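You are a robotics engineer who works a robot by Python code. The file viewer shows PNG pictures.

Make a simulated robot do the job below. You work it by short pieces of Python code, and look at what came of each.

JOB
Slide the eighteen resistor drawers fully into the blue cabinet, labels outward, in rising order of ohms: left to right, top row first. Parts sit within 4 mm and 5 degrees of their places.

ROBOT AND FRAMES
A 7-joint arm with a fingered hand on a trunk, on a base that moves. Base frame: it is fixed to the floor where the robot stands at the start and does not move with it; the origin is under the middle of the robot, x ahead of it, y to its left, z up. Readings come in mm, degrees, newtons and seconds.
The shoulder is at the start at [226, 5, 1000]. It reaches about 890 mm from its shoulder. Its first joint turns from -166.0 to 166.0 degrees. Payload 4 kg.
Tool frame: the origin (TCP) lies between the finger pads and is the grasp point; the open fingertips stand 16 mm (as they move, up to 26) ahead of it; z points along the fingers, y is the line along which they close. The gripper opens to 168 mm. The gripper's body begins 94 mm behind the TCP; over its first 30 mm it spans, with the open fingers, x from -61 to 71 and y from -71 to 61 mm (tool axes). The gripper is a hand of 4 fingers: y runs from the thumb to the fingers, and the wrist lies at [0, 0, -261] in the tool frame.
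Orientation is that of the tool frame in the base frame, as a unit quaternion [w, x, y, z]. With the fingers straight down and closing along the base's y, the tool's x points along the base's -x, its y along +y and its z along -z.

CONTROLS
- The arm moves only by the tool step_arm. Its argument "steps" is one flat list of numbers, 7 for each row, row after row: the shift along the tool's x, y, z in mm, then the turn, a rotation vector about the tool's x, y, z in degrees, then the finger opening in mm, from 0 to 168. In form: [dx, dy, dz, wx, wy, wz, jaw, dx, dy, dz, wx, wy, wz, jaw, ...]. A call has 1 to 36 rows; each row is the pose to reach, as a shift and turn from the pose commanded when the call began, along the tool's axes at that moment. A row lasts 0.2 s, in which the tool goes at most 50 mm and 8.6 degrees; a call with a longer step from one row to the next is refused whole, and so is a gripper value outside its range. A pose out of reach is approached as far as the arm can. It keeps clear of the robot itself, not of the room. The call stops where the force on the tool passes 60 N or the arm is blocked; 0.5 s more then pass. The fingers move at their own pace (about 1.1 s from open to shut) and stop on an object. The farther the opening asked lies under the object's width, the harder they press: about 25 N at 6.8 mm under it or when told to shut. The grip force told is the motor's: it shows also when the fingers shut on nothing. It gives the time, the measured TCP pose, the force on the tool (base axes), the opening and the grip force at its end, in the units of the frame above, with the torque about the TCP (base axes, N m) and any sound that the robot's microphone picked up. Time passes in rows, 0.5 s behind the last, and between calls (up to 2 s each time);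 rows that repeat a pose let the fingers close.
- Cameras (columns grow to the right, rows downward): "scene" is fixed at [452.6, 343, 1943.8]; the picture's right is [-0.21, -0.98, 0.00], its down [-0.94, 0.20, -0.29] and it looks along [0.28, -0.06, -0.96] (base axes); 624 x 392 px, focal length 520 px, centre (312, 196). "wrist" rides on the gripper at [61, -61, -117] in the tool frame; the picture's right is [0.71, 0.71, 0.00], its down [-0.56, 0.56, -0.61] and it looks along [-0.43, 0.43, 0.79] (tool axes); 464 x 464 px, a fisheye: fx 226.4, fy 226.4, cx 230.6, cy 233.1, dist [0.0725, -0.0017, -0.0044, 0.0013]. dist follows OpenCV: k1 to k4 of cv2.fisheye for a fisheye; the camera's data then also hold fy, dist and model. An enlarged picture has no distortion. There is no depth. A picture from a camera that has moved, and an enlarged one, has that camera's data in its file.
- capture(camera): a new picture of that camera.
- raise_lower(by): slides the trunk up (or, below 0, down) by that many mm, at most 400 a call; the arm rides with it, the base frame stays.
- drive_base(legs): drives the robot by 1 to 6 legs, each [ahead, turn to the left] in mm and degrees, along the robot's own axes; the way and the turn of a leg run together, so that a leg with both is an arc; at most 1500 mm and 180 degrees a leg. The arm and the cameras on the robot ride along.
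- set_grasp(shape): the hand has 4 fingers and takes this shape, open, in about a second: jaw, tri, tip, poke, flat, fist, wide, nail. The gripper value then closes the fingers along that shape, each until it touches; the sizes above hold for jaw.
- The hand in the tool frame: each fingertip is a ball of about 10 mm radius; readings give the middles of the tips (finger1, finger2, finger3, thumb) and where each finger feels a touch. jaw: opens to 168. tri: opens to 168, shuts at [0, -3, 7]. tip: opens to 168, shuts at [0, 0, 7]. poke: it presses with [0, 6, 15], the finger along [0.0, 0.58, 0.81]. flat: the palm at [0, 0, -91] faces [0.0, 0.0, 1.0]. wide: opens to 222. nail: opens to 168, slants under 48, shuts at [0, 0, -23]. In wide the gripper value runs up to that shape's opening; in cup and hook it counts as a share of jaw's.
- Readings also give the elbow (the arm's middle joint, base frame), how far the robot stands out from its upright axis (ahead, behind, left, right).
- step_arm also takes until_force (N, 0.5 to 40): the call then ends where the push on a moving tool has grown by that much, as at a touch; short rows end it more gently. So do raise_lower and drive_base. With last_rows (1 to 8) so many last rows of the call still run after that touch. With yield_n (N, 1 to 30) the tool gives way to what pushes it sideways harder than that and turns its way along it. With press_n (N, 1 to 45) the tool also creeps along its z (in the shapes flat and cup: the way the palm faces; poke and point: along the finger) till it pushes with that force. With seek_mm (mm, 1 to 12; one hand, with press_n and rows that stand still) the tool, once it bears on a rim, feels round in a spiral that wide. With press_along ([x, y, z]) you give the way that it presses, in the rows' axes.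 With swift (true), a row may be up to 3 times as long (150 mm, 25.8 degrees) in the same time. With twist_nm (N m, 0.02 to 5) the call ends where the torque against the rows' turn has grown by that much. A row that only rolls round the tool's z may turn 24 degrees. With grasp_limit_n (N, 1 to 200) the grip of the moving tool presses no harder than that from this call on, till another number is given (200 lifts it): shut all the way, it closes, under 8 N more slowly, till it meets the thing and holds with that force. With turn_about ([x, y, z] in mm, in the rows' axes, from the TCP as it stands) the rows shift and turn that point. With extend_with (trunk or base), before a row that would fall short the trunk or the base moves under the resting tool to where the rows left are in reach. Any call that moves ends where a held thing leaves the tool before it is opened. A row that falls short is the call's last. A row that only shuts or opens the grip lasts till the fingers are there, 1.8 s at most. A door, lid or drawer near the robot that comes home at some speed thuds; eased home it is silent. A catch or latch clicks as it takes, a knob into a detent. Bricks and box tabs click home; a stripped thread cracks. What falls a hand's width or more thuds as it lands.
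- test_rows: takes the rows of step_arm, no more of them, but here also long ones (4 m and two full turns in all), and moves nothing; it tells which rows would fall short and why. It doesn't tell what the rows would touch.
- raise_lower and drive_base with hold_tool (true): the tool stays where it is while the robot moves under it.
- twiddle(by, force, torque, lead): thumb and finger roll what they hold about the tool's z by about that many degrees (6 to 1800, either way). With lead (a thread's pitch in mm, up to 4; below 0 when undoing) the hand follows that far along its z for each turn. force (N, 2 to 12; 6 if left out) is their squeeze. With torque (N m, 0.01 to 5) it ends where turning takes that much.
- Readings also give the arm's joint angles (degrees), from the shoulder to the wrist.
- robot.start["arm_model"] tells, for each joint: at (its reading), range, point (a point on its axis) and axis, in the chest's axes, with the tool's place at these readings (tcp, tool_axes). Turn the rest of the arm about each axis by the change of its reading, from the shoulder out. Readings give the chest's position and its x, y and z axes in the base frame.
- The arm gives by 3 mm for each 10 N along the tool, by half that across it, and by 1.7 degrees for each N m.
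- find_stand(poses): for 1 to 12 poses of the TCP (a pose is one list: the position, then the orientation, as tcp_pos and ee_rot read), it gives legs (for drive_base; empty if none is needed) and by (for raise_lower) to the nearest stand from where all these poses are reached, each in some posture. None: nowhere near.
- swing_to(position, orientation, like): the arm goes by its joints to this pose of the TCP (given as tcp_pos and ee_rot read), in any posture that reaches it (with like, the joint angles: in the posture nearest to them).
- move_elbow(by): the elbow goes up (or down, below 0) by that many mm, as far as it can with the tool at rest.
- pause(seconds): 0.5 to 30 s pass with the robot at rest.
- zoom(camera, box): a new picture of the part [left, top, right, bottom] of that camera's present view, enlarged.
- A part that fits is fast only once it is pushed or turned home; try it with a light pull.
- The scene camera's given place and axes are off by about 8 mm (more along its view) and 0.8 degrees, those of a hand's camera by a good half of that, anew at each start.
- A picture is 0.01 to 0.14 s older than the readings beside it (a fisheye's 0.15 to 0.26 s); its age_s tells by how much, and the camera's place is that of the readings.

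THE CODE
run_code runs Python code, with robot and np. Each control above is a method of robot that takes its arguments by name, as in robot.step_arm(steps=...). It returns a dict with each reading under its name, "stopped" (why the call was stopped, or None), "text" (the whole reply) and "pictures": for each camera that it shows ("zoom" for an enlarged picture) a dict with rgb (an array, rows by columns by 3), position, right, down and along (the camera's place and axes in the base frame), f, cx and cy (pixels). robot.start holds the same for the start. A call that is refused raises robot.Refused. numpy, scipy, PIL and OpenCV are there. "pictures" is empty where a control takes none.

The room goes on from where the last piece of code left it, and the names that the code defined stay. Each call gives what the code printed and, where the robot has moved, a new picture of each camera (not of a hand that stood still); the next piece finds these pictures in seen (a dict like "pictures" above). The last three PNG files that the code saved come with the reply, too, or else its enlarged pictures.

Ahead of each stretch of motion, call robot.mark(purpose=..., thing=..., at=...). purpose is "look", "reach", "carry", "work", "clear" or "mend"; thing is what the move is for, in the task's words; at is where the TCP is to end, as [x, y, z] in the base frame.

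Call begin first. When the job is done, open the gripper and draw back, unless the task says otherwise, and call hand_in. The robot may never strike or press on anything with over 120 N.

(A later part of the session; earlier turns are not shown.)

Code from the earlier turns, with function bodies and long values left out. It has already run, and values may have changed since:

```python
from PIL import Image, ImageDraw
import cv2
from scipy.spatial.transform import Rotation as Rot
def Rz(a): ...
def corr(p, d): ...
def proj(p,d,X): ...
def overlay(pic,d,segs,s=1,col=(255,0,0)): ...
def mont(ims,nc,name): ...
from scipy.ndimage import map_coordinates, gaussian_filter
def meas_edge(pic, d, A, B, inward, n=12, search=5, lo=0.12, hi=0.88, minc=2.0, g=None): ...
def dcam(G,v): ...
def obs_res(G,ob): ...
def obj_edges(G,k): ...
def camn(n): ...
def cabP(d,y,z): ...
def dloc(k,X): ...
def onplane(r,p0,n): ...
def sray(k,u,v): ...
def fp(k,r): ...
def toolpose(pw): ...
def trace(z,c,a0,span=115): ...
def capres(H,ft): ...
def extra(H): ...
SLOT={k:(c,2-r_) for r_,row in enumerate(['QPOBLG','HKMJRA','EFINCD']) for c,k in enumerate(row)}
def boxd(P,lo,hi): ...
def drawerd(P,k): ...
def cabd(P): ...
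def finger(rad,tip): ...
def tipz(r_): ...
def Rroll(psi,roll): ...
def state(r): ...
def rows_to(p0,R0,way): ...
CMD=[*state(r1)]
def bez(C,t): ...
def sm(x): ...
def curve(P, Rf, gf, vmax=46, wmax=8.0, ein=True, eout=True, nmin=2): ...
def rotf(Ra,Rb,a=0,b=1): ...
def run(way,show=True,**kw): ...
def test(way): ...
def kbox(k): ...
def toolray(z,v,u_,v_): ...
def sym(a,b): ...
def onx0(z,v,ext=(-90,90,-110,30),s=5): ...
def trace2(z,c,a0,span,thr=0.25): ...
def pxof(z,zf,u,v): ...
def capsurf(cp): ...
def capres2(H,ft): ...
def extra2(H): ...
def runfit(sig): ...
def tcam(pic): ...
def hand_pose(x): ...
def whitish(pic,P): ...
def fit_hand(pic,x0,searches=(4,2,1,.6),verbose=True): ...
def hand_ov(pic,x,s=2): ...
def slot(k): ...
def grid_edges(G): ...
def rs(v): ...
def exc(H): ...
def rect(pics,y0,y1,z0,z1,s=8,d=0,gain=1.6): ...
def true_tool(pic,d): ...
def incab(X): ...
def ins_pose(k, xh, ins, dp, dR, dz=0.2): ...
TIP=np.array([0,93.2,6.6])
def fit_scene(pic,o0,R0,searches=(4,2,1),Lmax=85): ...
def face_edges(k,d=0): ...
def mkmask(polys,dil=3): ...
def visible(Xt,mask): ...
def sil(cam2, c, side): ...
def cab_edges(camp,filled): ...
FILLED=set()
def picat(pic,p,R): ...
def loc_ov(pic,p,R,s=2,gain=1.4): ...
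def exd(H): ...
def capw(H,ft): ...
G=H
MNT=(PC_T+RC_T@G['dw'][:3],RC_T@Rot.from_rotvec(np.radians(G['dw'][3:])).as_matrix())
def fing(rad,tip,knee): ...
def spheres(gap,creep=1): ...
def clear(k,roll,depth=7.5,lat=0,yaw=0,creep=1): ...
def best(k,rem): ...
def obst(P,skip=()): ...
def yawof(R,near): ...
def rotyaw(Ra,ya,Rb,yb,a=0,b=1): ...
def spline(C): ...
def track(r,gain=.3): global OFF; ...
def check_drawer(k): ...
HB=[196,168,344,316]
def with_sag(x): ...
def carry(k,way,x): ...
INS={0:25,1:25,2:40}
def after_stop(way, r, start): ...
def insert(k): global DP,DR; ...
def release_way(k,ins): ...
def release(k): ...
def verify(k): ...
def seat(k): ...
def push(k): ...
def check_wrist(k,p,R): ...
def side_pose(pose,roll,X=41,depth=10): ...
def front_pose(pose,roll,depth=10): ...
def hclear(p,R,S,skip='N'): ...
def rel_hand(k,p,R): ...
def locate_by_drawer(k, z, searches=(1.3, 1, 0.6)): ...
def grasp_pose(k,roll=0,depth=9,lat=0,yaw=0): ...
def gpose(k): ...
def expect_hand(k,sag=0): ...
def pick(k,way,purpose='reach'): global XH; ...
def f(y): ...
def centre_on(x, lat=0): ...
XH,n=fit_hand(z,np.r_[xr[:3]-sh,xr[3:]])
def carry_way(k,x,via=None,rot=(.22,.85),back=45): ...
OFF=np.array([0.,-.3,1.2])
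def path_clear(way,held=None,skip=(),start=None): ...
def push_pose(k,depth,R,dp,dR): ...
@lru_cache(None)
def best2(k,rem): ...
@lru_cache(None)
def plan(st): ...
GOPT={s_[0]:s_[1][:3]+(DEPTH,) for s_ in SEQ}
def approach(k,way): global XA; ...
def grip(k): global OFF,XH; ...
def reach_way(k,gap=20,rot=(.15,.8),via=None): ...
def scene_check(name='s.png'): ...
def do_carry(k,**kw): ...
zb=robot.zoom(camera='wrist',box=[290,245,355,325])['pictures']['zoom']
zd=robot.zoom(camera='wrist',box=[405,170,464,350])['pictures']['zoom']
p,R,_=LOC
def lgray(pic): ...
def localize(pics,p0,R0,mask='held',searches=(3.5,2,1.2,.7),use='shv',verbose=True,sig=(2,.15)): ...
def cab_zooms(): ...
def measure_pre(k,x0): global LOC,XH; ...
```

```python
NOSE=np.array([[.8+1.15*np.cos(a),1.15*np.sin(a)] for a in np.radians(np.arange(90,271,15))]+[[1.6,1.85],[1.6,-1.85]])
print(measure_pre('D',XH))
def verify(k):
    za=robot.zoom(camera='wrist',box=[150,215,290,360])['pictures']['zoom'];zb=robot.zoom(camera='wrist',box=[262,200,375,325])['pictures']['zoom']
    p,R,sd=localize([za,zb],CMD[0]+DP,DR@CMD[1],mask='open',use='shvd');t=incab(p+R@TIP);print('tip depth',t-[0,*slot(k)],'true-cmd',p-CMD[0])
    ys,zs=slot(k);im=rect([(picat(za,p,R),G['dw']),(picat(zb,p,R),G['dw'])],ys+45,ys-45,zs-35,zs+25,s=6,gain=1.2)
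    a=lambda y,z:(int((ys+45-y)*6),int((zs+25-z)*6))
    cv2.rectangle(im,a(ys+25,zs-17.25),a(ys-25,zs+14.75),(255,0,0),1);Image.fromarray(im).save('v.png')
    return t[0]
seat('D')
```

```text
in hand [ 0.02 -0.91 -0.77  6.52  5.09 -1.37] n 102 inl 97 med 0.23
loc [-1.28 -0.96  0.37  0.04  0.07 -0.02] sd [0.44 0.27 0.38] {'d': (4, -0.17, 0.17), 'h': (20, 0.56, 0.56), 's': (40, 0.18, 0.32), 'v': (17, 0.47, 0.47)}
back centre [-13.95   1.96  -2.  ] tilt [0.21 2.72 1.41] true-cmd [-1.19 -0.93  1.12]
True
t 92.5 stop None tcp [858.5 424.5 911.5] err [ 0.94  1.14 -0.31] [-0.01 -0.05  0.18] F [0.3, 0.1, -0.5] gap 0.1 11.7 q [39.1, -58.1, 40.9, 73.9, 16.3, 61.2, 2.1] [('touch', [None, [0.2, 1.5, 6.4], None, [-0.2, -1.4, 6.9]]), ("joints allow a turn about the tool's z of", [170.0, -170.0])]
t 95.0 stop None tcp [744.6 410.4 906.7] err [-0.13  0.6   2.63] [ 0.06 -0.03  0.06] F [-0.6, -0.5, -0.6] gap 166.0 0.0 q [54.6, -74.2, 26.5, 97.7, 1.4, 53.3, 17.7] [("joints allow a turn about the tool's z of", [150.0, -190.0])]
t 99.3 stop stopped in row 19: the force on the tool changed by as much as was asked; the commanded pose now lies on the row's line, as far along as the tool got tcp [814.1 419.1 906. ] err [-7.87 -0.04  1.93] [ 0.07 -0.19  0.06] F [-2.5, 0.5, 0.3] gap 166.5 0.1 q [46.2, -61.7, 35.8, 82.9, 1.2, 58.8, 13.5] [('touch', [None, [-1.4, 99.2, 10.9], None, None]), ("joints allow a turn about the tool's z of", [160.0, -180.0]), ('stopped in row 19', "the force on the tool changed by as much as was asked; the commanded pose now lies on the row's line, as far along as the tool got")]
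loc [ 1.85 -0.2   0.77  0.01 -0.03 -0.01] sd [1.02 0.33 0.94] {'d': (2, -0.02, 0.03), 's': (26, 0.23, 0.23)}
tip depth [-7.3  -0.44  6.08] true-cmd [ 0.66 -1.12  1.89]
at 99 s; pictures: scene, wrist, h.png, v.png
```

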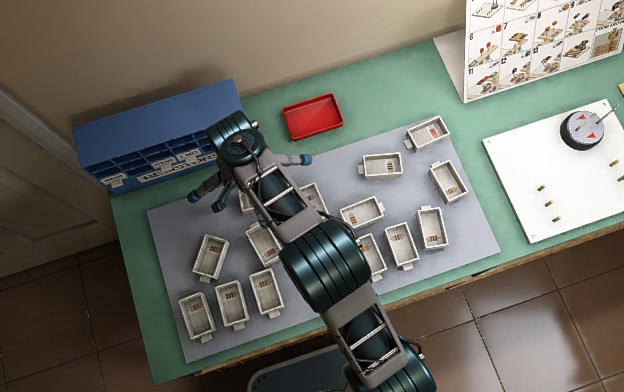

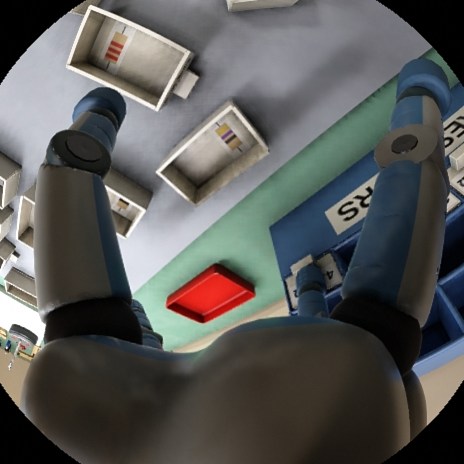

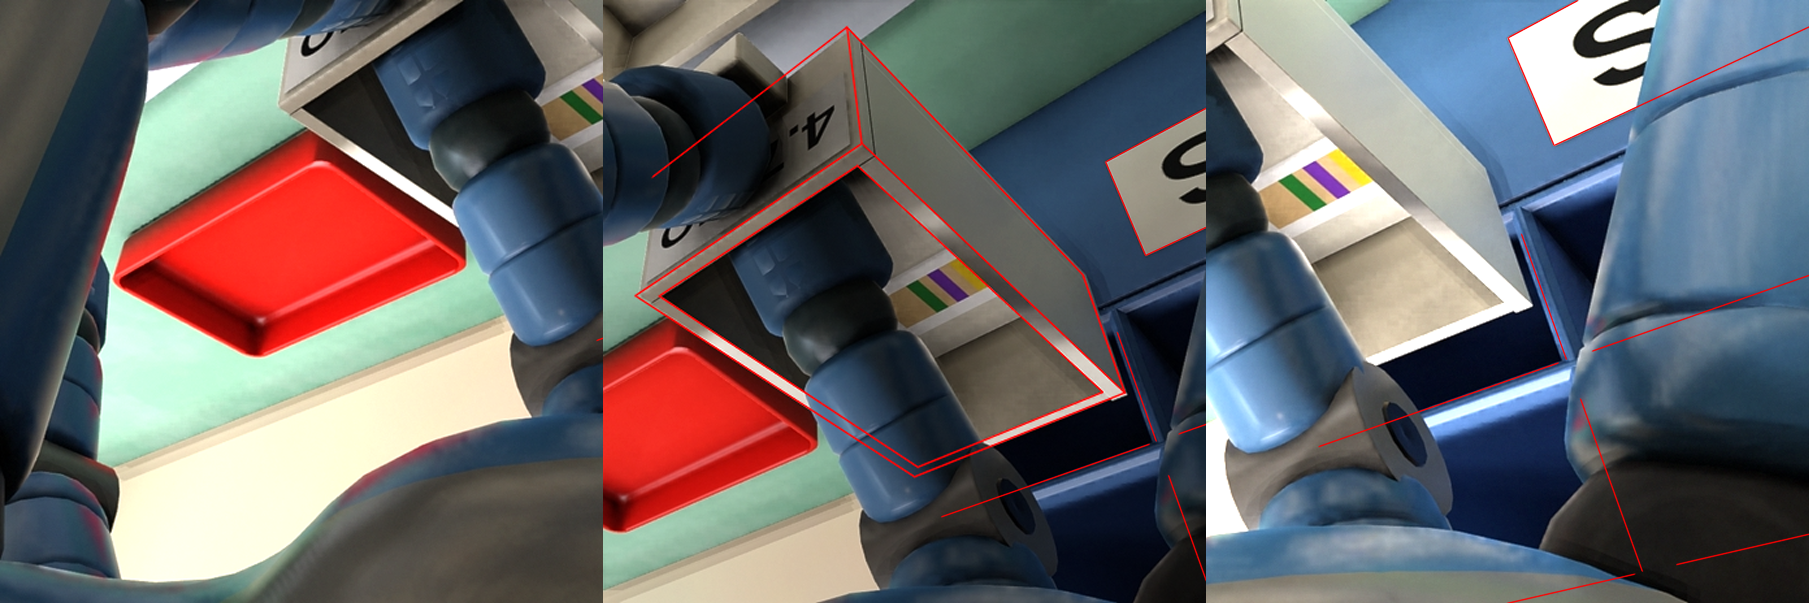

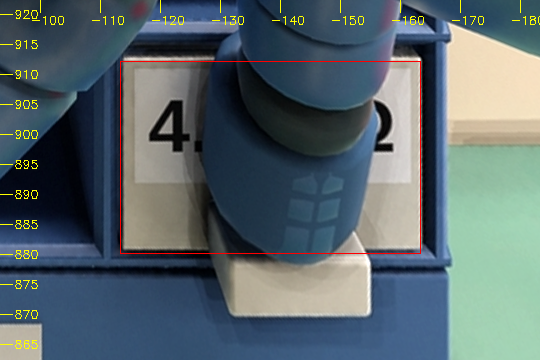

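```python
DEPTH=5.9;SAG=3.0
for k in GOPT: GOPT[k]=GOPT[k][:3]+(DEPTH,)
def fetch(k,rk={},ck={}):
    way=reach_way(k,**rk);pc_=path_clear(way,skip=k);t=test(way).split('\n')[0];print(len(way),t,pc_)
    bad=[j for j,v in pc_.items() if v[0]<2 and not(v[1]==0 and (j=='cab' or j.startswith('tab')))]
    if not t.startswith('every') or bad: return 'path'
    if not approach(k,way): return 'approach'
    if not grip(k): return 'grip'
    return do_carry(k,**ck)
check_drawer('C');check_drawer('F')
print(fetch('F'))
```

```text
C moved by [0.02 0.03 0.01] inliers 45
F moved by [ 0.   -0.01  0.04] inliers 36
15 every row is in reach {'cab': (-0.6, 0), 'tab50': (5.5, 0)}
t 102.7 stop None tcp [577.4 199.3 841.7] err [0.57 0.96 2.41] [-0.01  0.13 -0.06] F [0.5, 0.9, 0.3] gap 20.4 0.0 q [80.5, -83.0, 13.3, 135.6, 8.0, 30.7, -5.7] [("joints allow a turn about the tool's z of", [180.0, -160.0])]
in hand [ 0.48 -2.19  5.11  6.24  0.47 -0.21] n 166 inl 164 med 0.17
shift [-1.41  0.29 -4.79] turn off [-0.76  0.47 -0.21]
t 104.9 stop None tcp [576.3 199.5 836.2] err [0.88 0.87 1.7 ] [-0.01  0.13 -0.06] F [0.9, 0.2, 0.3] gap 2.8 8.9 q [80.4, -83.0, 14.1, 135.9, 7.9, 29.6, -5.3] [('touch', [None, [0.1, 1.8, 5.0], None, [1.4, -2.3, 6.4]]), ("joints allow a turn about the tool's z of", [180.0, -160.0])]
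[[113.0, 1.3, -5.0], [-0.3, 8.9, 5.4], [-111.8, -0.7, -4.5], [0.4, -8.1, 5.9]]
in hand [-0.97 -1.21 -0.62  4.99  0.61 -1.13] n 150 inl 146 med 0.19
17 every row is in reach {'G': (14.6, 0), 'cab': (11.7, 16)}
t 108.6 stop None tcp [793.8 640.5 912.7] err [1.64 1.38 0.96] [-0.27  0.18  0.08] F [-0.4, -0.9, 0.1] gap 3.0 11.8 q [17.6, -56.9, 46.2, 64.2, 16.4, 70.3, 22.0] [('touch', [None, [-1.0, 1.6, 5.1], None, [-0.4, -1.0, 5.6]]), ("joints allow a turn about the tool's z of", [210.0, -190.0])]
in hand [-0.8  -0.86 -1.21  4.2   1.49 -0.83] n 102 inl 102 med 0.24
loc [-2.88 -0.75 -0.62 -0.05  0.08 -0.03] sd [0.52 0.5  0.37] {'d': (9, 0.03, 0.24), 'h': (18, 0.92, 0.92), 's': (90, 0.03, 0.19), 'v': (15, 0.14, 0.17)}
back centre [-14.31   0.33   1.28] tilt [-0.85 -0.83  0.22] true-cmd [-1.83 -0.42  0.47]
True
at 109 s; pictures: scene, wrist, h.png
```

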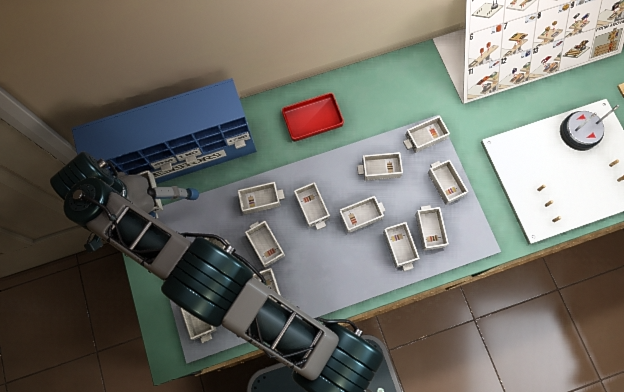

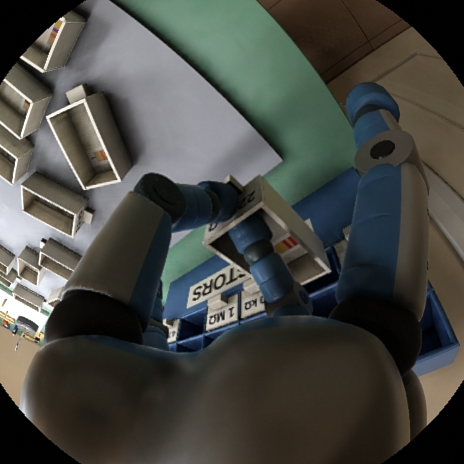

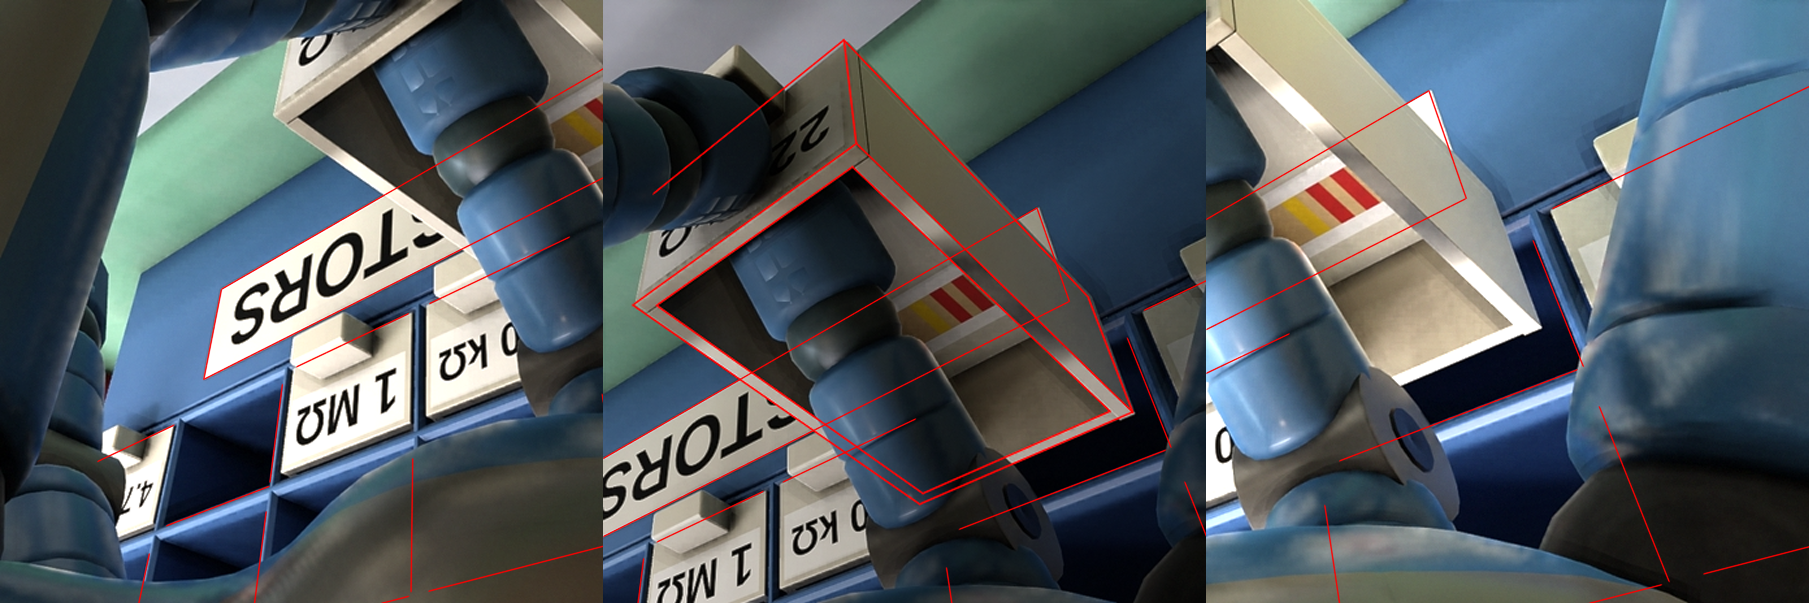

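```python
def ins_of(k):
    return 40 if SLOT[k][1]==2 else float(np.clip(24+.73*(XH[4]-2),23,27))
def seat(k):
    INS[SLOT[k][1]]=ins_of(k)
    if insert(k) and release(k): return push(k)
seat('F')
```

```text
t 110.6 stop None tcp [831.  644.4 912.6] err [0.94 0.93 0.71] [ 0.01 -0.13 -0.27] F [0.8, -0.3, 0.5] gap 2.7 12.0 q [10.8, -45.4, 51.4, 54.5, 16.7, 74.3, 17.1] [('touch', [None, [-0.5, 2.0, 4.6], None, [-0.1, -1.3, 6.9]]), ("joints allow a turn about the tool's z of", [220.0, -190.0])]
t 113.6 stop None tcp [719.  632.3 905.7] err [1.58 3.18 0.99] [-0.03 -0.02 -0.11] F [-0.2, -1.3, 0.2] gap 168.0 0.1 q [30.1, -73.2, 35.5, 82.7, 3.6, 59.6, 39.2] [("joints allow a turn about the tool's z of", [130.0, -210.0])]
t 117.8 stop stopped in row 19: the force on the tool changed by as much as was asked; the commanded pose now lies on the row's line, as far along as the tool got tcp [790.2 638.7 906.9] err [-5.82  0.08  2.19] [-0.03 -0.02 -0.11] F [-3.7, -0.2, 0.5] gap 167.6 0.1 q [22.1, -58.4, 43.7, 68.6, 3.8, 65.6, 32.1] [('touch', [None, [-0.3, 98.8, 12.0], None, None]), ("joints allow a turn about the tool's z of", [140.0, -200.0]), ('stopped in row 19', "the force on the tool changed by as much as was asked; the commanded pose now lies on the row's line, as far along as the tool got")]
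loc [ 1.81  0.18  0.97  0.05 -0.12 -0.11] sd [0.41 0.29 0.34] {'d': (19, 0.15, 0.17), 's': (202, 0.16, 0.19), 'v': (5, -0.09, 0.09)}
tip depth [-6.23 -0.21  6.42] true-cmd [-0.02 -0.23  1.44]
at 118 s; pictures: scene, wrist, v.png
```

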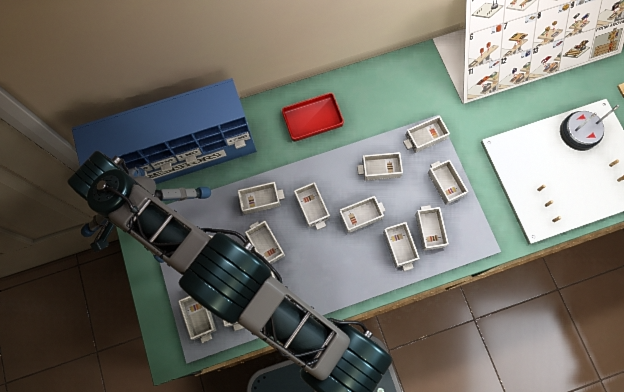

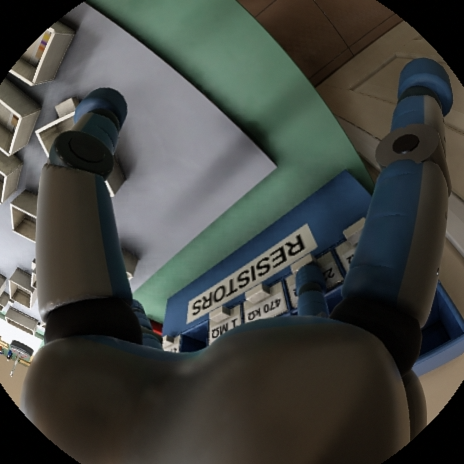

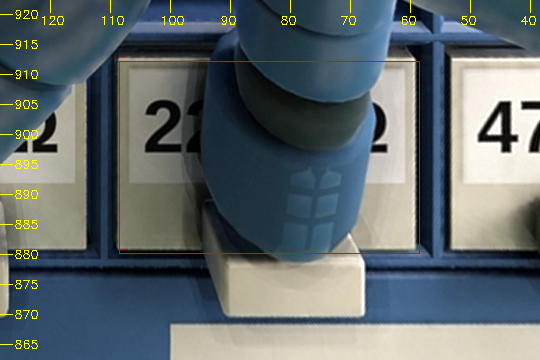

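```python
SAG=2.8
print(fetch('C'))
```

```text
15 every row is in reach {'cab': (-3.2, 0), 'tab10': (6.5, 0)}
t 121.3 stop None tcp [548.3 428.8 840.7] err [1.31 1.03 1.75] [-0.02  0.2   0.15] F [-1.1, -0.1, 0.6] gap 21.4 0.0 q [65.8, -98.3, 14.4, 134.0, -6.9, 28.1, 34.6] [("joints allow a turn about the tool's z of", [140.0, -200.0])]
in hand [ 2.21 -1.83  3.91 -7.35  0.33 -0.33] n 151 inl 151 med 0.21
shift [-1.19  1.73 -3.26] turn off [-0.35  0.33 -0.33]
t 123.5 stop None tcp [547.7 429.8 836.1] err [1.9  0.3  0.42] [-0.02  0.2   0.15] F [0.3, -0.5, 0.4] gap 1.7 11.8 q [65.6, -98.5, 15.1, 134.2, -6.8, 27.2, 34.9] [('touch', [None, [-0.2, 1.0, 6.1], None, [0.7, -1.7, 5.7]]), ("joints allow a turn about the tool's z of", [140.0, -200.0])]
[[112.4, -0.2, -3.2], [0.1, 7.8, 6.3], [-112.6, 0.5, -2.7], [0.1, -7.2, 6.2]]
in hand [ 1.22 -1.89 -0.94 -7.24  0.81  0.03] n 144 inl 143 med 0.24
12 every row is in reach {'B': (13.5, 0), 'K': (14.5, 0), 'cab': (11.7, 11)}
t 126.3 stop None tcp [813.6 474.  912.3] err [1.39 1.4  0.5 ] [ 0.02 -0.05 -0.14] F [-0.5, -0.3, 0.6] gap 1.7 12.0 q [42.6, -57.7, 36.4, 80.5, -12.3, 58.6, 25.1] [('touch', [None, [0.3, 1.7, 4.7], None, [-0.3, -2.0, 5.4]]), ("joints allow a turn about the tool's z of", [150.0, -260.0])]
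in hand [ 1.32 -1.74 -1.12 -6.63  1.9   0.08] n 107 inl 106 med 0.27
loc [-0.69 -1.06 -0.06  0.    0.06 -0.05] sd [0.45 0.47 0.4 ] {'d': (4, 0.0, 0.04), 'h': (26, 0.41, 0.41), 's': (17, -0.12, 0.17), 'v': (22, 0.2, 0.45)}
back centre [-12.76  -0.02   0.86] tilt [ 0.62 -0.46  0.08] true-cmd [ 0.87 -1.01  0.6 ]
True
at 126 s; pictures: scene, wrist, h.png
```

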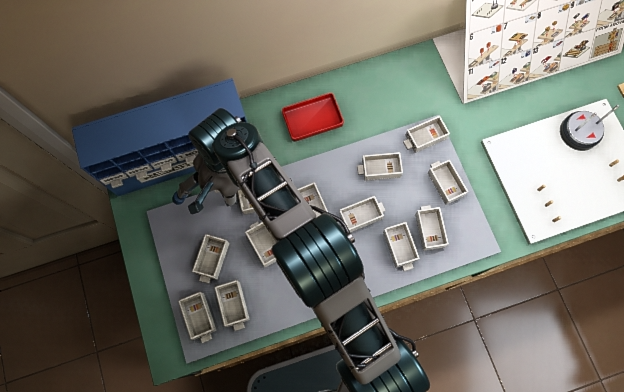

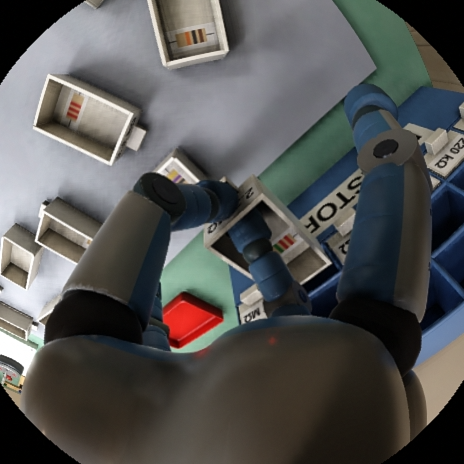

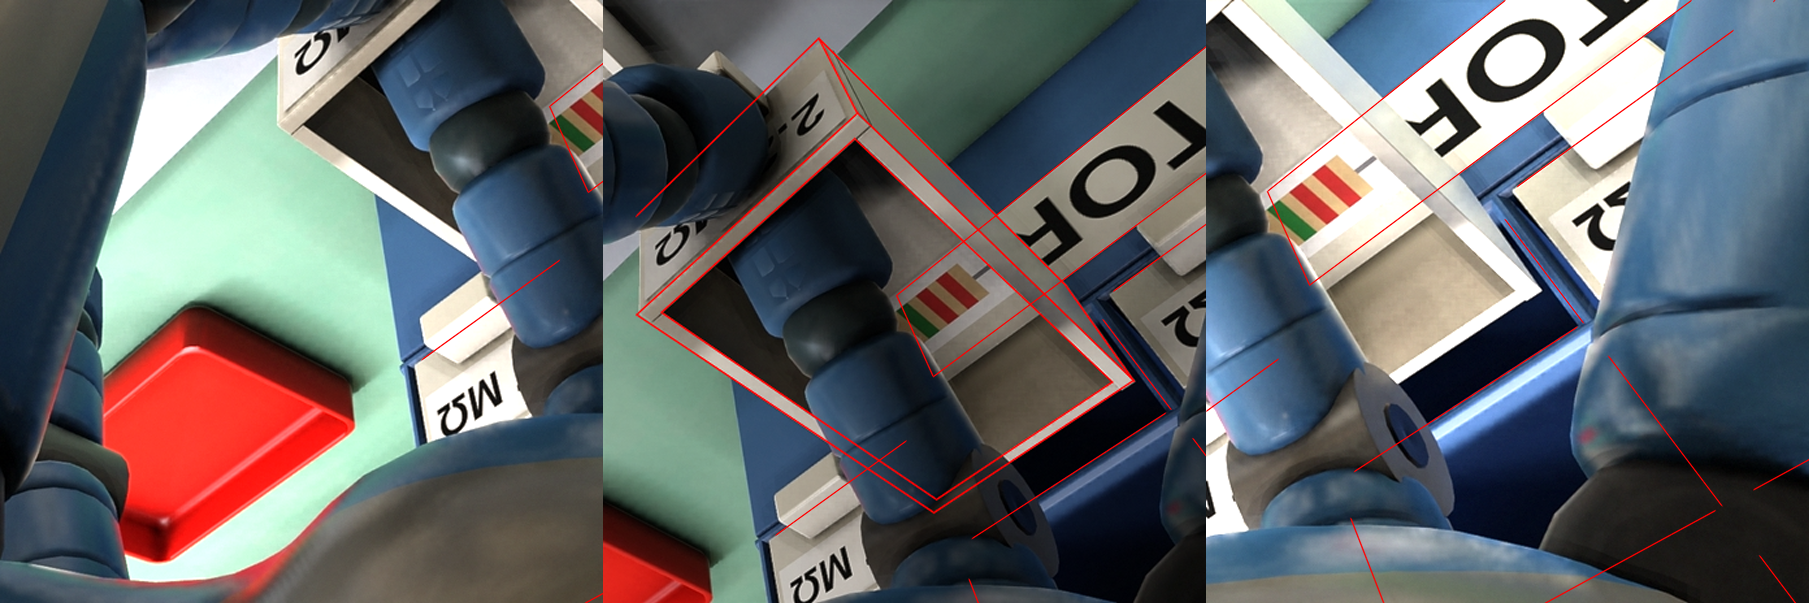

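```python
seat('C')
check_drawer('M')
way=reach_way('M',rot=(.17,.8));print(len(way),test(way).split('\n')[0],path_clear(way,skip='M'))
print(np.array([np.r_[incab(w[0]),yawof(w[1],-90),w[2]] for w in way]))
```

```text
t 128.5 stop None tcp [849.9 478.2 914.4] err [1.19 0.9  2.59] [ 0.09 -0.06  0.03] F [0.4, 0.1, -0.6] gap 1.7 12.0 q [36.9, -49.7, 41.7, 71.1, -13.6, 63.0, 24.5] [('touch', [None, [0.2, 1.9, 4.8], None, [-1.0, -2.0, 6.7]]), ("joints allow a turn about the tool's z of", [150.0, -260.0])]
t 131.6 stop None tcp [735.3 465.8 905.3] err [0.35 1.05 0.71] [ 0.25  0.22 -0.13] F [-0.2, 0.1, 0.6] gap 166.9 0.1 q [47.1, -73.0, 25.5, 98.4, 1.4, 53.7, 24.0] [("joints allow a turn about the tool's z of", [150.0, -190.0])]
t 136.2 stop stopped in row 21: the force on the tool changed by as much as was asked; the commanded pose now lies on the row's line, as far along as the tool got tcp [808.  474.7 905.7] err [-5.26  0.48  1.11] [ 0.24  0.38 -0.04] F [-3.0, -0.1, -0.1] gap 166.9 0.1 q [38.9, -59.7, 35.3, 82.6, 1.3, 59.9, 18.9] [('touch', [None, [-0.1, 99.7, 10.9], None, None]), ("joints allow a turn about the tool's z of", [150.0, -190.0]), ('stopped in row 21', "the force on the tool changed by as much as was asked; the commanded pose now lies on the row's line, as far along as the tool got")]
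loc [ 0.8   0.6   1.24  0.09  0.   -0.08] sd [0.77 0.4  0.6 ] {'d': (12, 0.05, 0.22), 's': (74, -0.03, 0.13)}
tip depth [-7.06  0.38  6.51] true-cmd [ 1.67 -0.41  1.84]
M moved by [-0.05  0.   -0.01] inliers 51
30 every row is in reach {'cab': (-1.2, 0), 'tab40': (5.9, 0)}
[[-107.07  -81.7   907.59    6.94  168.  ]
 [-127.16  -83.54  909.97    6.94  160.  ]
 [-141.55  -97.41  911.05    2.92  130.  ]
 [-145.03 -106.16  911.21   -5.16  100.  ]
 [-148.16 -117.66  911.32  -13.25   70.  ]
 [-151.   -132.24  911.41  -21.33   40.  ]
 [-153.6  -149.76  911.48  -29.41   20.  ]
 [-155.98 -169.83  911.55  -37.5    20.  ]
 [-158.19 -192.07  911.63  -45.58   20.  ]
 [-160.25 -216.12  911.71  -53.66   20.  ]
 [-162.19 -241.58  911.82  -61.75   20.  ]
 [-164.04 -268.09  911.96  -69.83   20.  ]
 [-165.84 -295.25  912.14  -77.91   20.  ]
 [-167.61 -322.71  912.36  -86.     20.  ]
 [-169.38 -350.07  912.63  -94.08   20.  ]
 [-171.11 -376.95  912.87 -102.16   20.  ]
 [-172.79 -402.99  913.02 -110.25   20.  ]
 [-174.39 -427.8   913.03 -118.33   20.  ]
 [-175.88 -451.    912.83 -126.41   20.  ]
 [-177.25 -472.21  912.36 -134.5    20.  ]
 [-178.47 -491.07  911.55 -142.58   20.  ]
 [-179.51 -507.18  910.36 -150.66   20.  ]
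 [-180.35 -520.22  908.7  -158.75   20.  ]
 [-181.09 -531.79  906.05 -166.67   20.  ]
 [-182.16 -548.39  891.51 -166.67   20.  ]
 [-182.28 -550.12  869.43 -166.67   20.  ]
 [-182.28 -550.12  853.43 -166.67   20.  ]
 [-182.28 -550.12  843.43 -166.67   20.  ]
 [-182.28 -550.12  839.93 -166.67   20.  ]
 [-182.28 -550.12  839.43 -166.67   20.  ]]
at 136 s; pictures: scene, wrist, v.png
```

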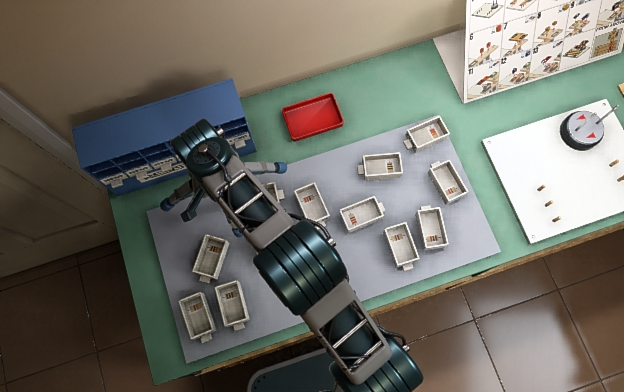

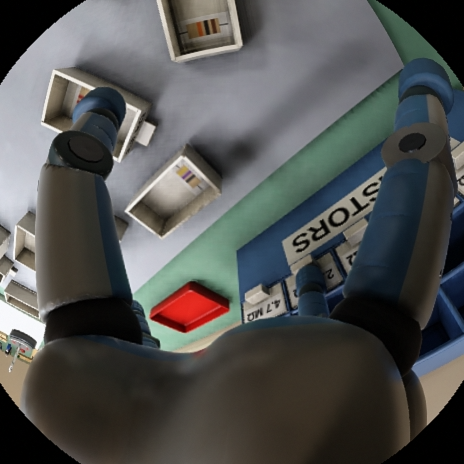

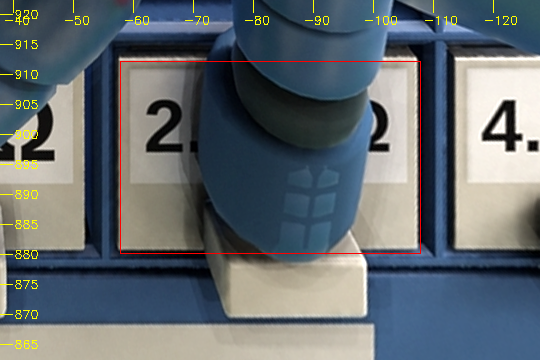

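```python
SAG=2.6
print(fetch('M',rk=dict(rot=(.17,.8)),ck=dict(rot=(.25,.8),back=50)))
```

```text
30 every row is in reach {'cab': (-1.2, 0), 'tab40': (5.9, 0)}
t 142.6 stop None tcp [784.9   0.4 840.1] err [1.74 1.65 0.67] [ 0.18 -0.14 -0.1 ] F [1.0, -0.3, -0.3] gap 20.0 0.0 q [56.4, -21.3, 48.6, 73.2, -0.4, 58.3, 138.1] [("joints allow a turn about the tool's z of", [40.0, -310.0])]
in hand [-0.2  -1.04  3.86 -0.53  0.6  -0.09] n 153 inl 140 med 0.13
shift [ 0.14  0.3  -3.48] turn off [-0.53  0.6  -0.09]
t 144.8 stop None tcp [785.9  -0.9 837.7] err [2.59 0.05 1.75] [ 0.18 -0.14 -0.1 ] F [-0.3, -0.2, 0.6] gap 0.0 12.1 q [56.2, -21.2, 48.9, 73.3, -0.4, 57.8, 138.2] [('touch', [None, [0.8, 2.5, 5.9], None, [-0.4, 0.3, 6.0]]), ("joints allow a turn about the tool's z of", [40.0, -310.0])]
[[112.5, 0.4, -4.1], [-0.3, 9.7, 6.1], [-114.5, 0.2, -4.3], [-0.1, -6.8, 6.3]]
in hand [ 0.58 -0.42 -0.62 -0.22  1.55 -0.17] n 142 inl 134 med 0.15
28 every row is in reach {'cab': (11.7, 27)}
t 150.7 stop None tcp [799.6 583.6 950.9] err [2.02 1.08 0.83] [ 0.18 -0.06 -0.09] F [0.5, -0.3, -1.3] gap 0.0 12.1 q [27.6, -58.8, 36.9, 71.0, 3.2, 69.3, 27.3] [('touch', [None, [0.1, 2.1, 6.5], None, [-0.6, -0.3, 6.2]]), ("joints allow a turn about the tool's z of", [150.0, -200.0])]
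in hand [ 0.47  0.07 -0.27 -0.38  3.56 -0.08] n 107 inl 103 med 0.23
loc [-1.12 -0.4   0.96  0.13  0.1  -0.1 ] sd [0.46 0.42 0.34] {'d': (10, 0.33, 0.33), 'h': (25, 0.34, 0.38), 's': (36, 0.08, 0.25), 'v': (22, 0.15, 0.27)}
back centre [-12.82  -0.05  -0.11] tilt [-0.02  0.7  -0.01] true-cmd [ 0.53 -0.14  1.49]
True
at 151 s; pictures: scene, wrist, h.png
```

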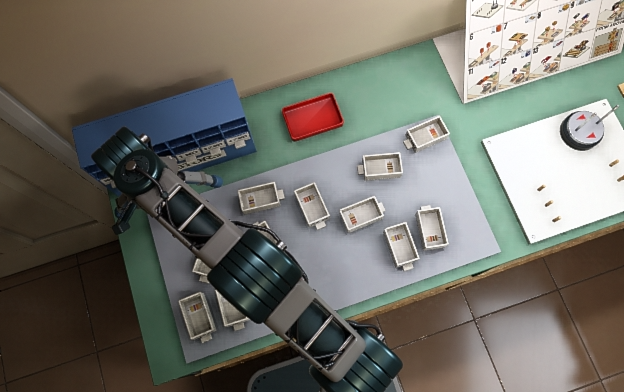

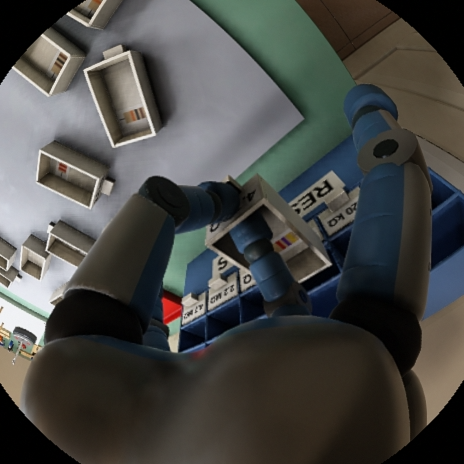

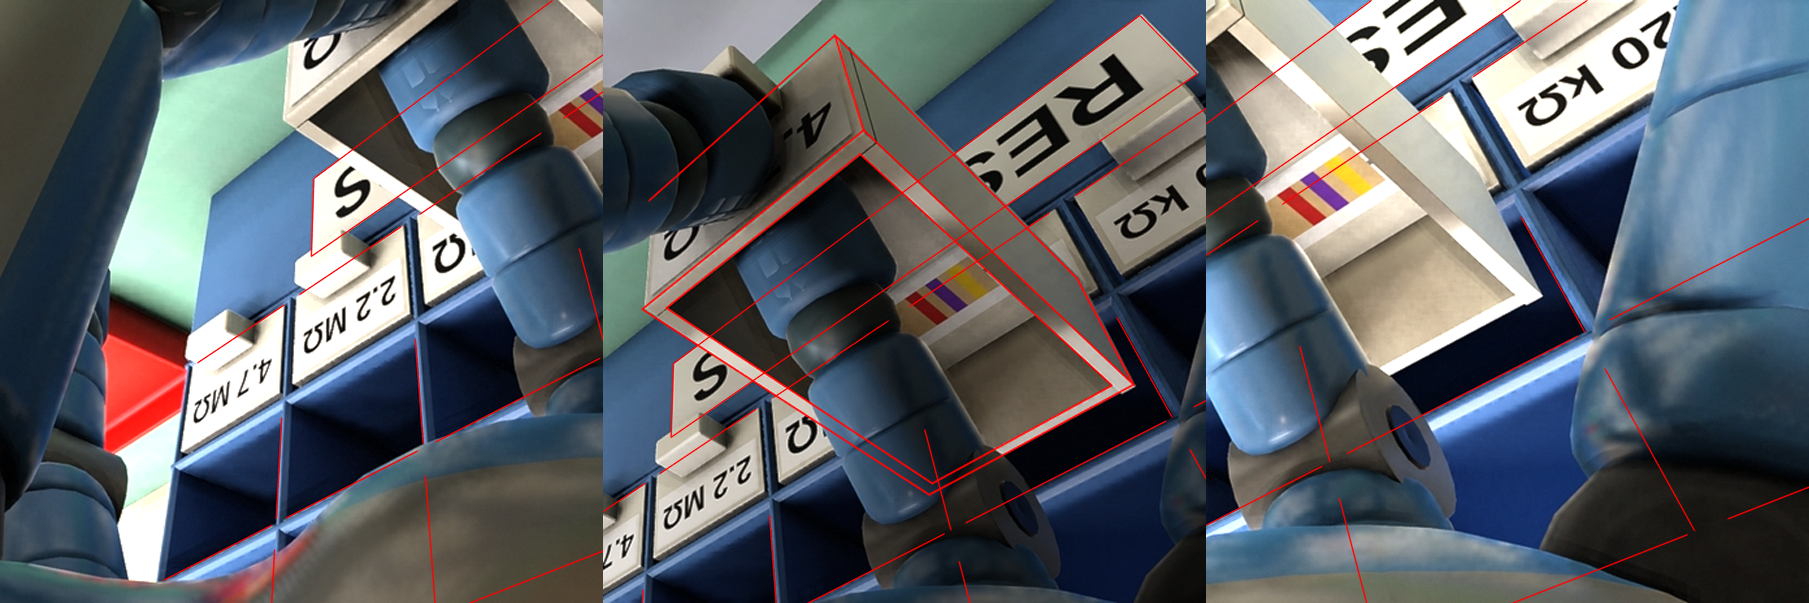

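```python
SAG=2.9
t_=seat('M')
if t_ is not None and t_>-9.5:
    check_drawer('R');print(fetch('R',rk=dict(rot=(.3,.8)),ck=dict(rot=(.25,.75))))
```

```text
t 153.0 stop None tcp [838.6 587.  950.7] err [ 3.54 -0.08  1.35] [ 0.02  0.22 -0.18] F [0.3, -0.2, 0.3] gap 0.0 11.7 q [22.2, -50.4, 42.2, 62.2, 4.4, 72.4, 23.1] [('touch', [None, [0.0, 3.6, 5.6], None, [0.2, 0.4, 6.8]]), ("joints allow a turn about the tool's z of", [150.0, -190.0])]
t 155.5 stop None tcp [726.4 574.4 941.5] err [3.2  0.37 0.3 ] [-0.18  0.15 -0.11] F [0.0, -0.2, 0.3] gap 166.1 0.1 q [34.0, -71.6, 27.7, 87.3, 3.6, 63.1, 33.5] [("joints allow a turn about the tool's z of", [140.0, -200.0])]
t 159.8 stop stopped in row 19: the force on the tool changed by as much as was asked; the commanded pose now lies on the row's line, as far along as the tool got tcp [794.5 584.3 942.7] err [-5.8   0.95  1.5 ] [-0.18  0.15 -0.11] F [-1.8, -0.8, 0.6] gap 165.6 0.1 q [26.4, -58.1, 36.5, 73.0, 4.0, 68.4, 27.1] [('touch', [None, [-1.7, 98.0, 12.0], None, None]), ("joints allow a turn about the tool's z of", [140.0, -200.0]), ('stopped in row 19', "the force on the tool changed by as much as was asked; the commanded pose now lies on the row's line, as far along as the tool got")]
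loc [ 0.86  0.51  0.63 -0.14 -0.08  0.02] sd [0.61 0.35 0.49] {'d': (27, 0.36, 0.36), 's': (145, 0.21, 0.23), 'v': (27, 0.23, 0.23)}
tip depth [-7.6   0.43  5.98] true-cmd [1.39 0.37 2.12]
R moved by [-0.   -0.01  0.  ] inliers 52
21 every row is in reach {'Q': (11.8, 20), 'cab': (-0.9, 0), 'tab21': (5.0, 0)}
t 164.4 stop None tcp [858.9  44.7 840.2] err [2.57 1.63 0.64] [-0.02  0.23 -0.25] F [-0.9, -0.3, -0.1] gap 20.5 0.0 q [47.8, -18.6, 58.9, 54.0, 0.4, 67.2, 54.3] [("joints allow a turn about the tool's z of", [120.0, -230.0])]
in hand [-0.86 -1.37  4.67 -0.59  0.48 -0.02] n 167 inl 165 med 0.19
shift [-1.01  0.31 -4.28] turn off [-0.59  0.48 -0.02]
t 166.3 stop None tcp [857.4  43.7 836.7] err [2.08 0.32 1.42] [-0.02  0.23 -0.25] F [-0.6, -0.5, 0.6] gap 0.0 11.8 q [47.9, -18.7, 59.1, 54.6, 0.3, 66.4, 54.3] [('touch', [None, [-0.2, 2.1, 6.5], None, [0.3, -2.3, 5.9]]), ("joints allow a turn about the tool's z of", [120.0, -230.0])]
[[119.6, 0.1, -7.7], [-0.7, 8.2, 6.0], [-119.4, -0.1, -8.1], [0.1, -7.3, 6.3]]
in hand [ 0.04 -1.21  0.21 -0.42  0.88  0.07] n 155 inl 149 med 0.19
18 every row is in reach {'cab': (11.7, 17)}
t 170.2 stop None tcp [814.5 473.3 950.7] err [3.63 0.37 0.07] [ 0.07  0.12 -0.18] F [0.5, -1.2, 0.2] gap 0.1 12.0 q [37.1, -57.0, 31.9, 78.6, 0.9, 67.1, 18.4] [('touch', [None, [0.0, 2.2, 5.4], None, [-0.2, -1.9, 6.5]]), ("joints allow a turn about the tool's z of", [150.0, -190.0])]
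in hand [ 0.2  -0.94 -0.95 -0.73  2.2   0.  ] n 115 inl 111 med 0.23
loc [-0.98 -0.64  0.13  0.03  0.04 -0.03] sd [0.56 0.6  0.49] {'d': (2, 0.53, 0.53), 'h': (23, 0.17, 0.17), 's': (11, 0.22, 0.22), 'v': (20, 0.14, 0.17)}
back centre [-12.46  -0.56   1.77] tilt [-0.28 -0.35 -0.09] true-cmd [ 1.62 -0.46  0.62]
True
at 170 s; pictures: scene, wrist, v.png, h.png
```

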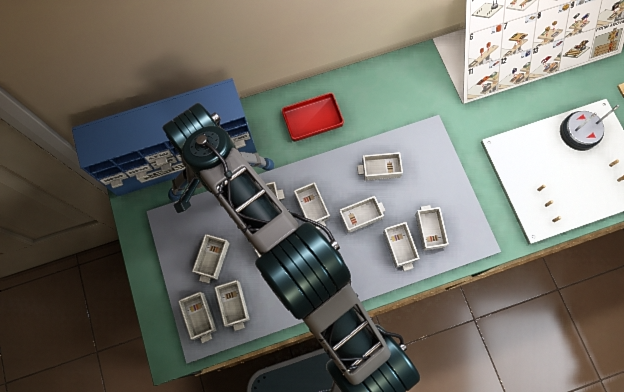

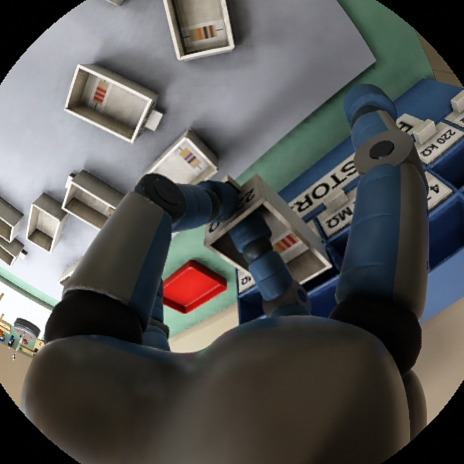

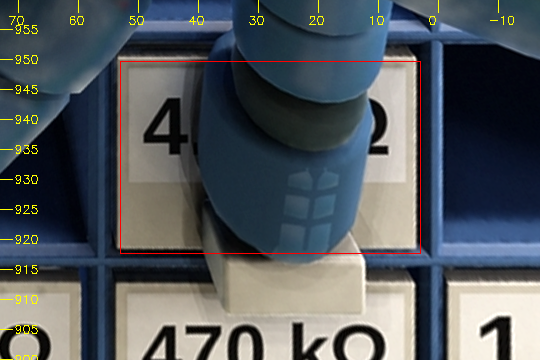

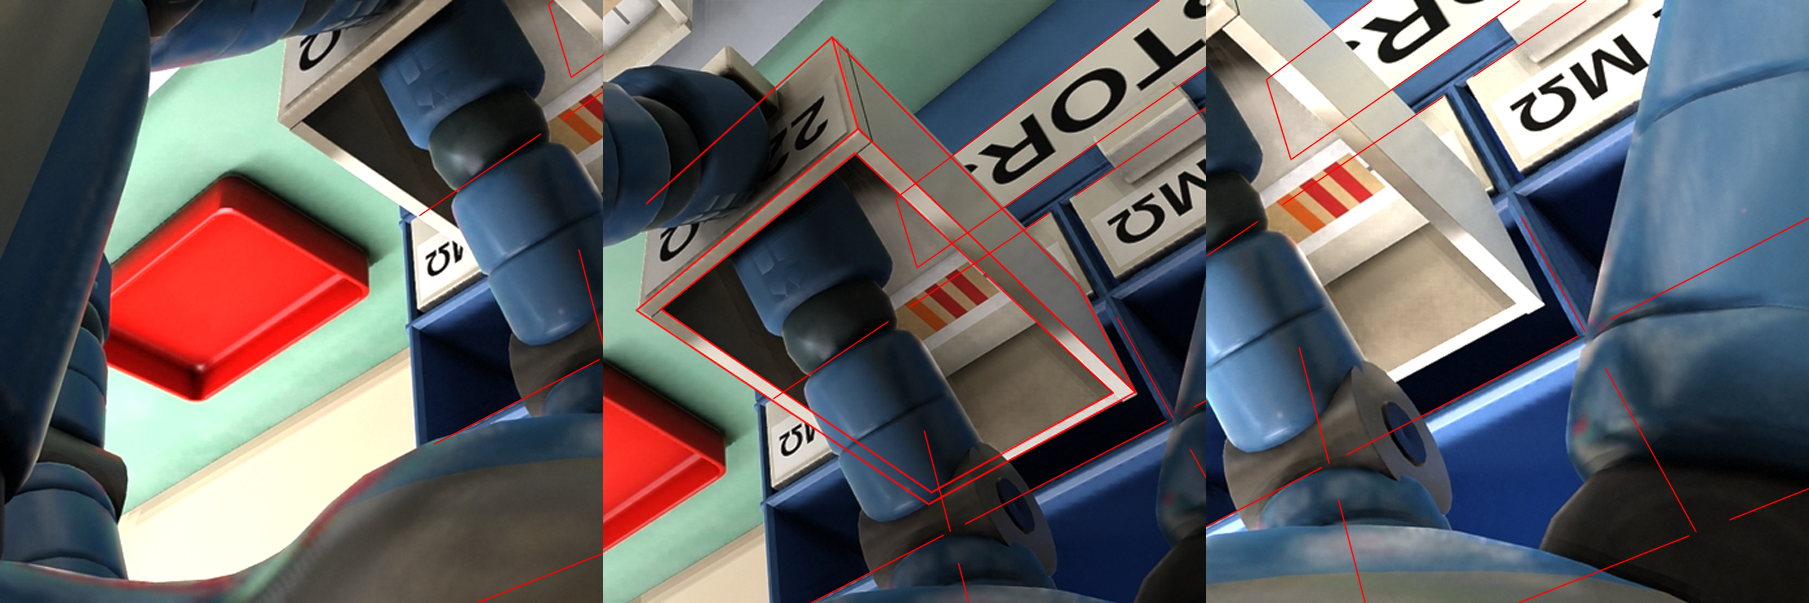

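```python
SAG=2.7
t_=seat('R')
if t_ is not None and t_>-9.5:
    check_drawer('A');print(fetch('A'))
```

```text
t 172.2 stop None tcp [850.6 479.  949.8] err [3.34 1.32 0.23] [-0.09 -0.17 -0.11] F [1.3, 0.2, 0.2] gap 0.1 11.8 q [32.0, -49.5, 37.6, 69.3, 0.7, 70.6, 16.1] [('touch', [None, [-0.5, 1.1, 6.2], None, [-0.4, -2.8, 6.9]]), ("joints allow a turn about the tool's z of", [160.0, -190.0])]
t 174.7 stop None tcp [735.9 466.3 942.6] err [1.48 2.07 0.53] [-0.03  0.02 -0.27] F [0.2, 0.0, 0.4] gap 165.4 0.0 q [46.1, -72.2, 22.2, 95.8, 2.1, 59.8, 23.5] [("joints allow a turn about the tool's z of", [150.0, -190.0])]
t 179.2 stop stopped in row 20: the force on the tool changed by as much as was asked; the commanded pose now lies on the row's line, as far along as the tool got tcp [808.6 474.  944.7] err [-3.91  0.33  2.63] [-0.11 -0.07 -0.19] F [-3.5, 0.4, 1.2] gap 167.5 0.1 q [38.2, -59.1, 32.0, 80.4, 2.2, 65.2, 18.3] [('touch', [None, [0.1, 98.7, 13.3], None, None]), ("joints allow a turn about the tool's z of", [160.0, -190.0]), ('stopped in row 20', "the force on the tool changed by as much as was asked; the commanded pose now lies on the row's line, as far along as the tool got")]
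loc [ 1.14 -0.74  0.95 -0.11  0.07 -0.07] sd [0.83 0.42 0.76] {'d': (19, -0.04, 0.32), 's': (57, -0.32, 0.34), 'v': (20, 1.22, 1.22)}
tip depth [-6.6  -0.99  6.06] true-cmd [ 2.77 -1.2   1.56]
A moved by [0.   0.02 0.02] inliers 60
14 every row is in reach {'cab': (-1.7, 0), 'tab41': (5.7, 0)}
t 182.5 stop None tcp [529.3 582.1 840.4] err [2.94 2.05 0.85] [ 0.02 -0.21 -0.33] F [-0.1, 0.6, 0.6] gap 22.1 5.6 q [34.0, -99.0, 25.4, 115.8, 5.1, 44.9, 57.8] [('touch', [None, [0.0, 0.1, -0.1], None, [0.3, -3.3, 1.8]]), ("joints allow a turn about the tool's z of", [110.0, -230.0])]
in hand [ 0.41 -0.87  4.11  6.39  0.82  0.03] n 146 inl 144 med 0.16
shift [-0.16  0.59 -3.8 ] turn off [-0.61  0.82  0.03]
approach
at 183 s; pictures: scene, wrist, v.png, h.png
```

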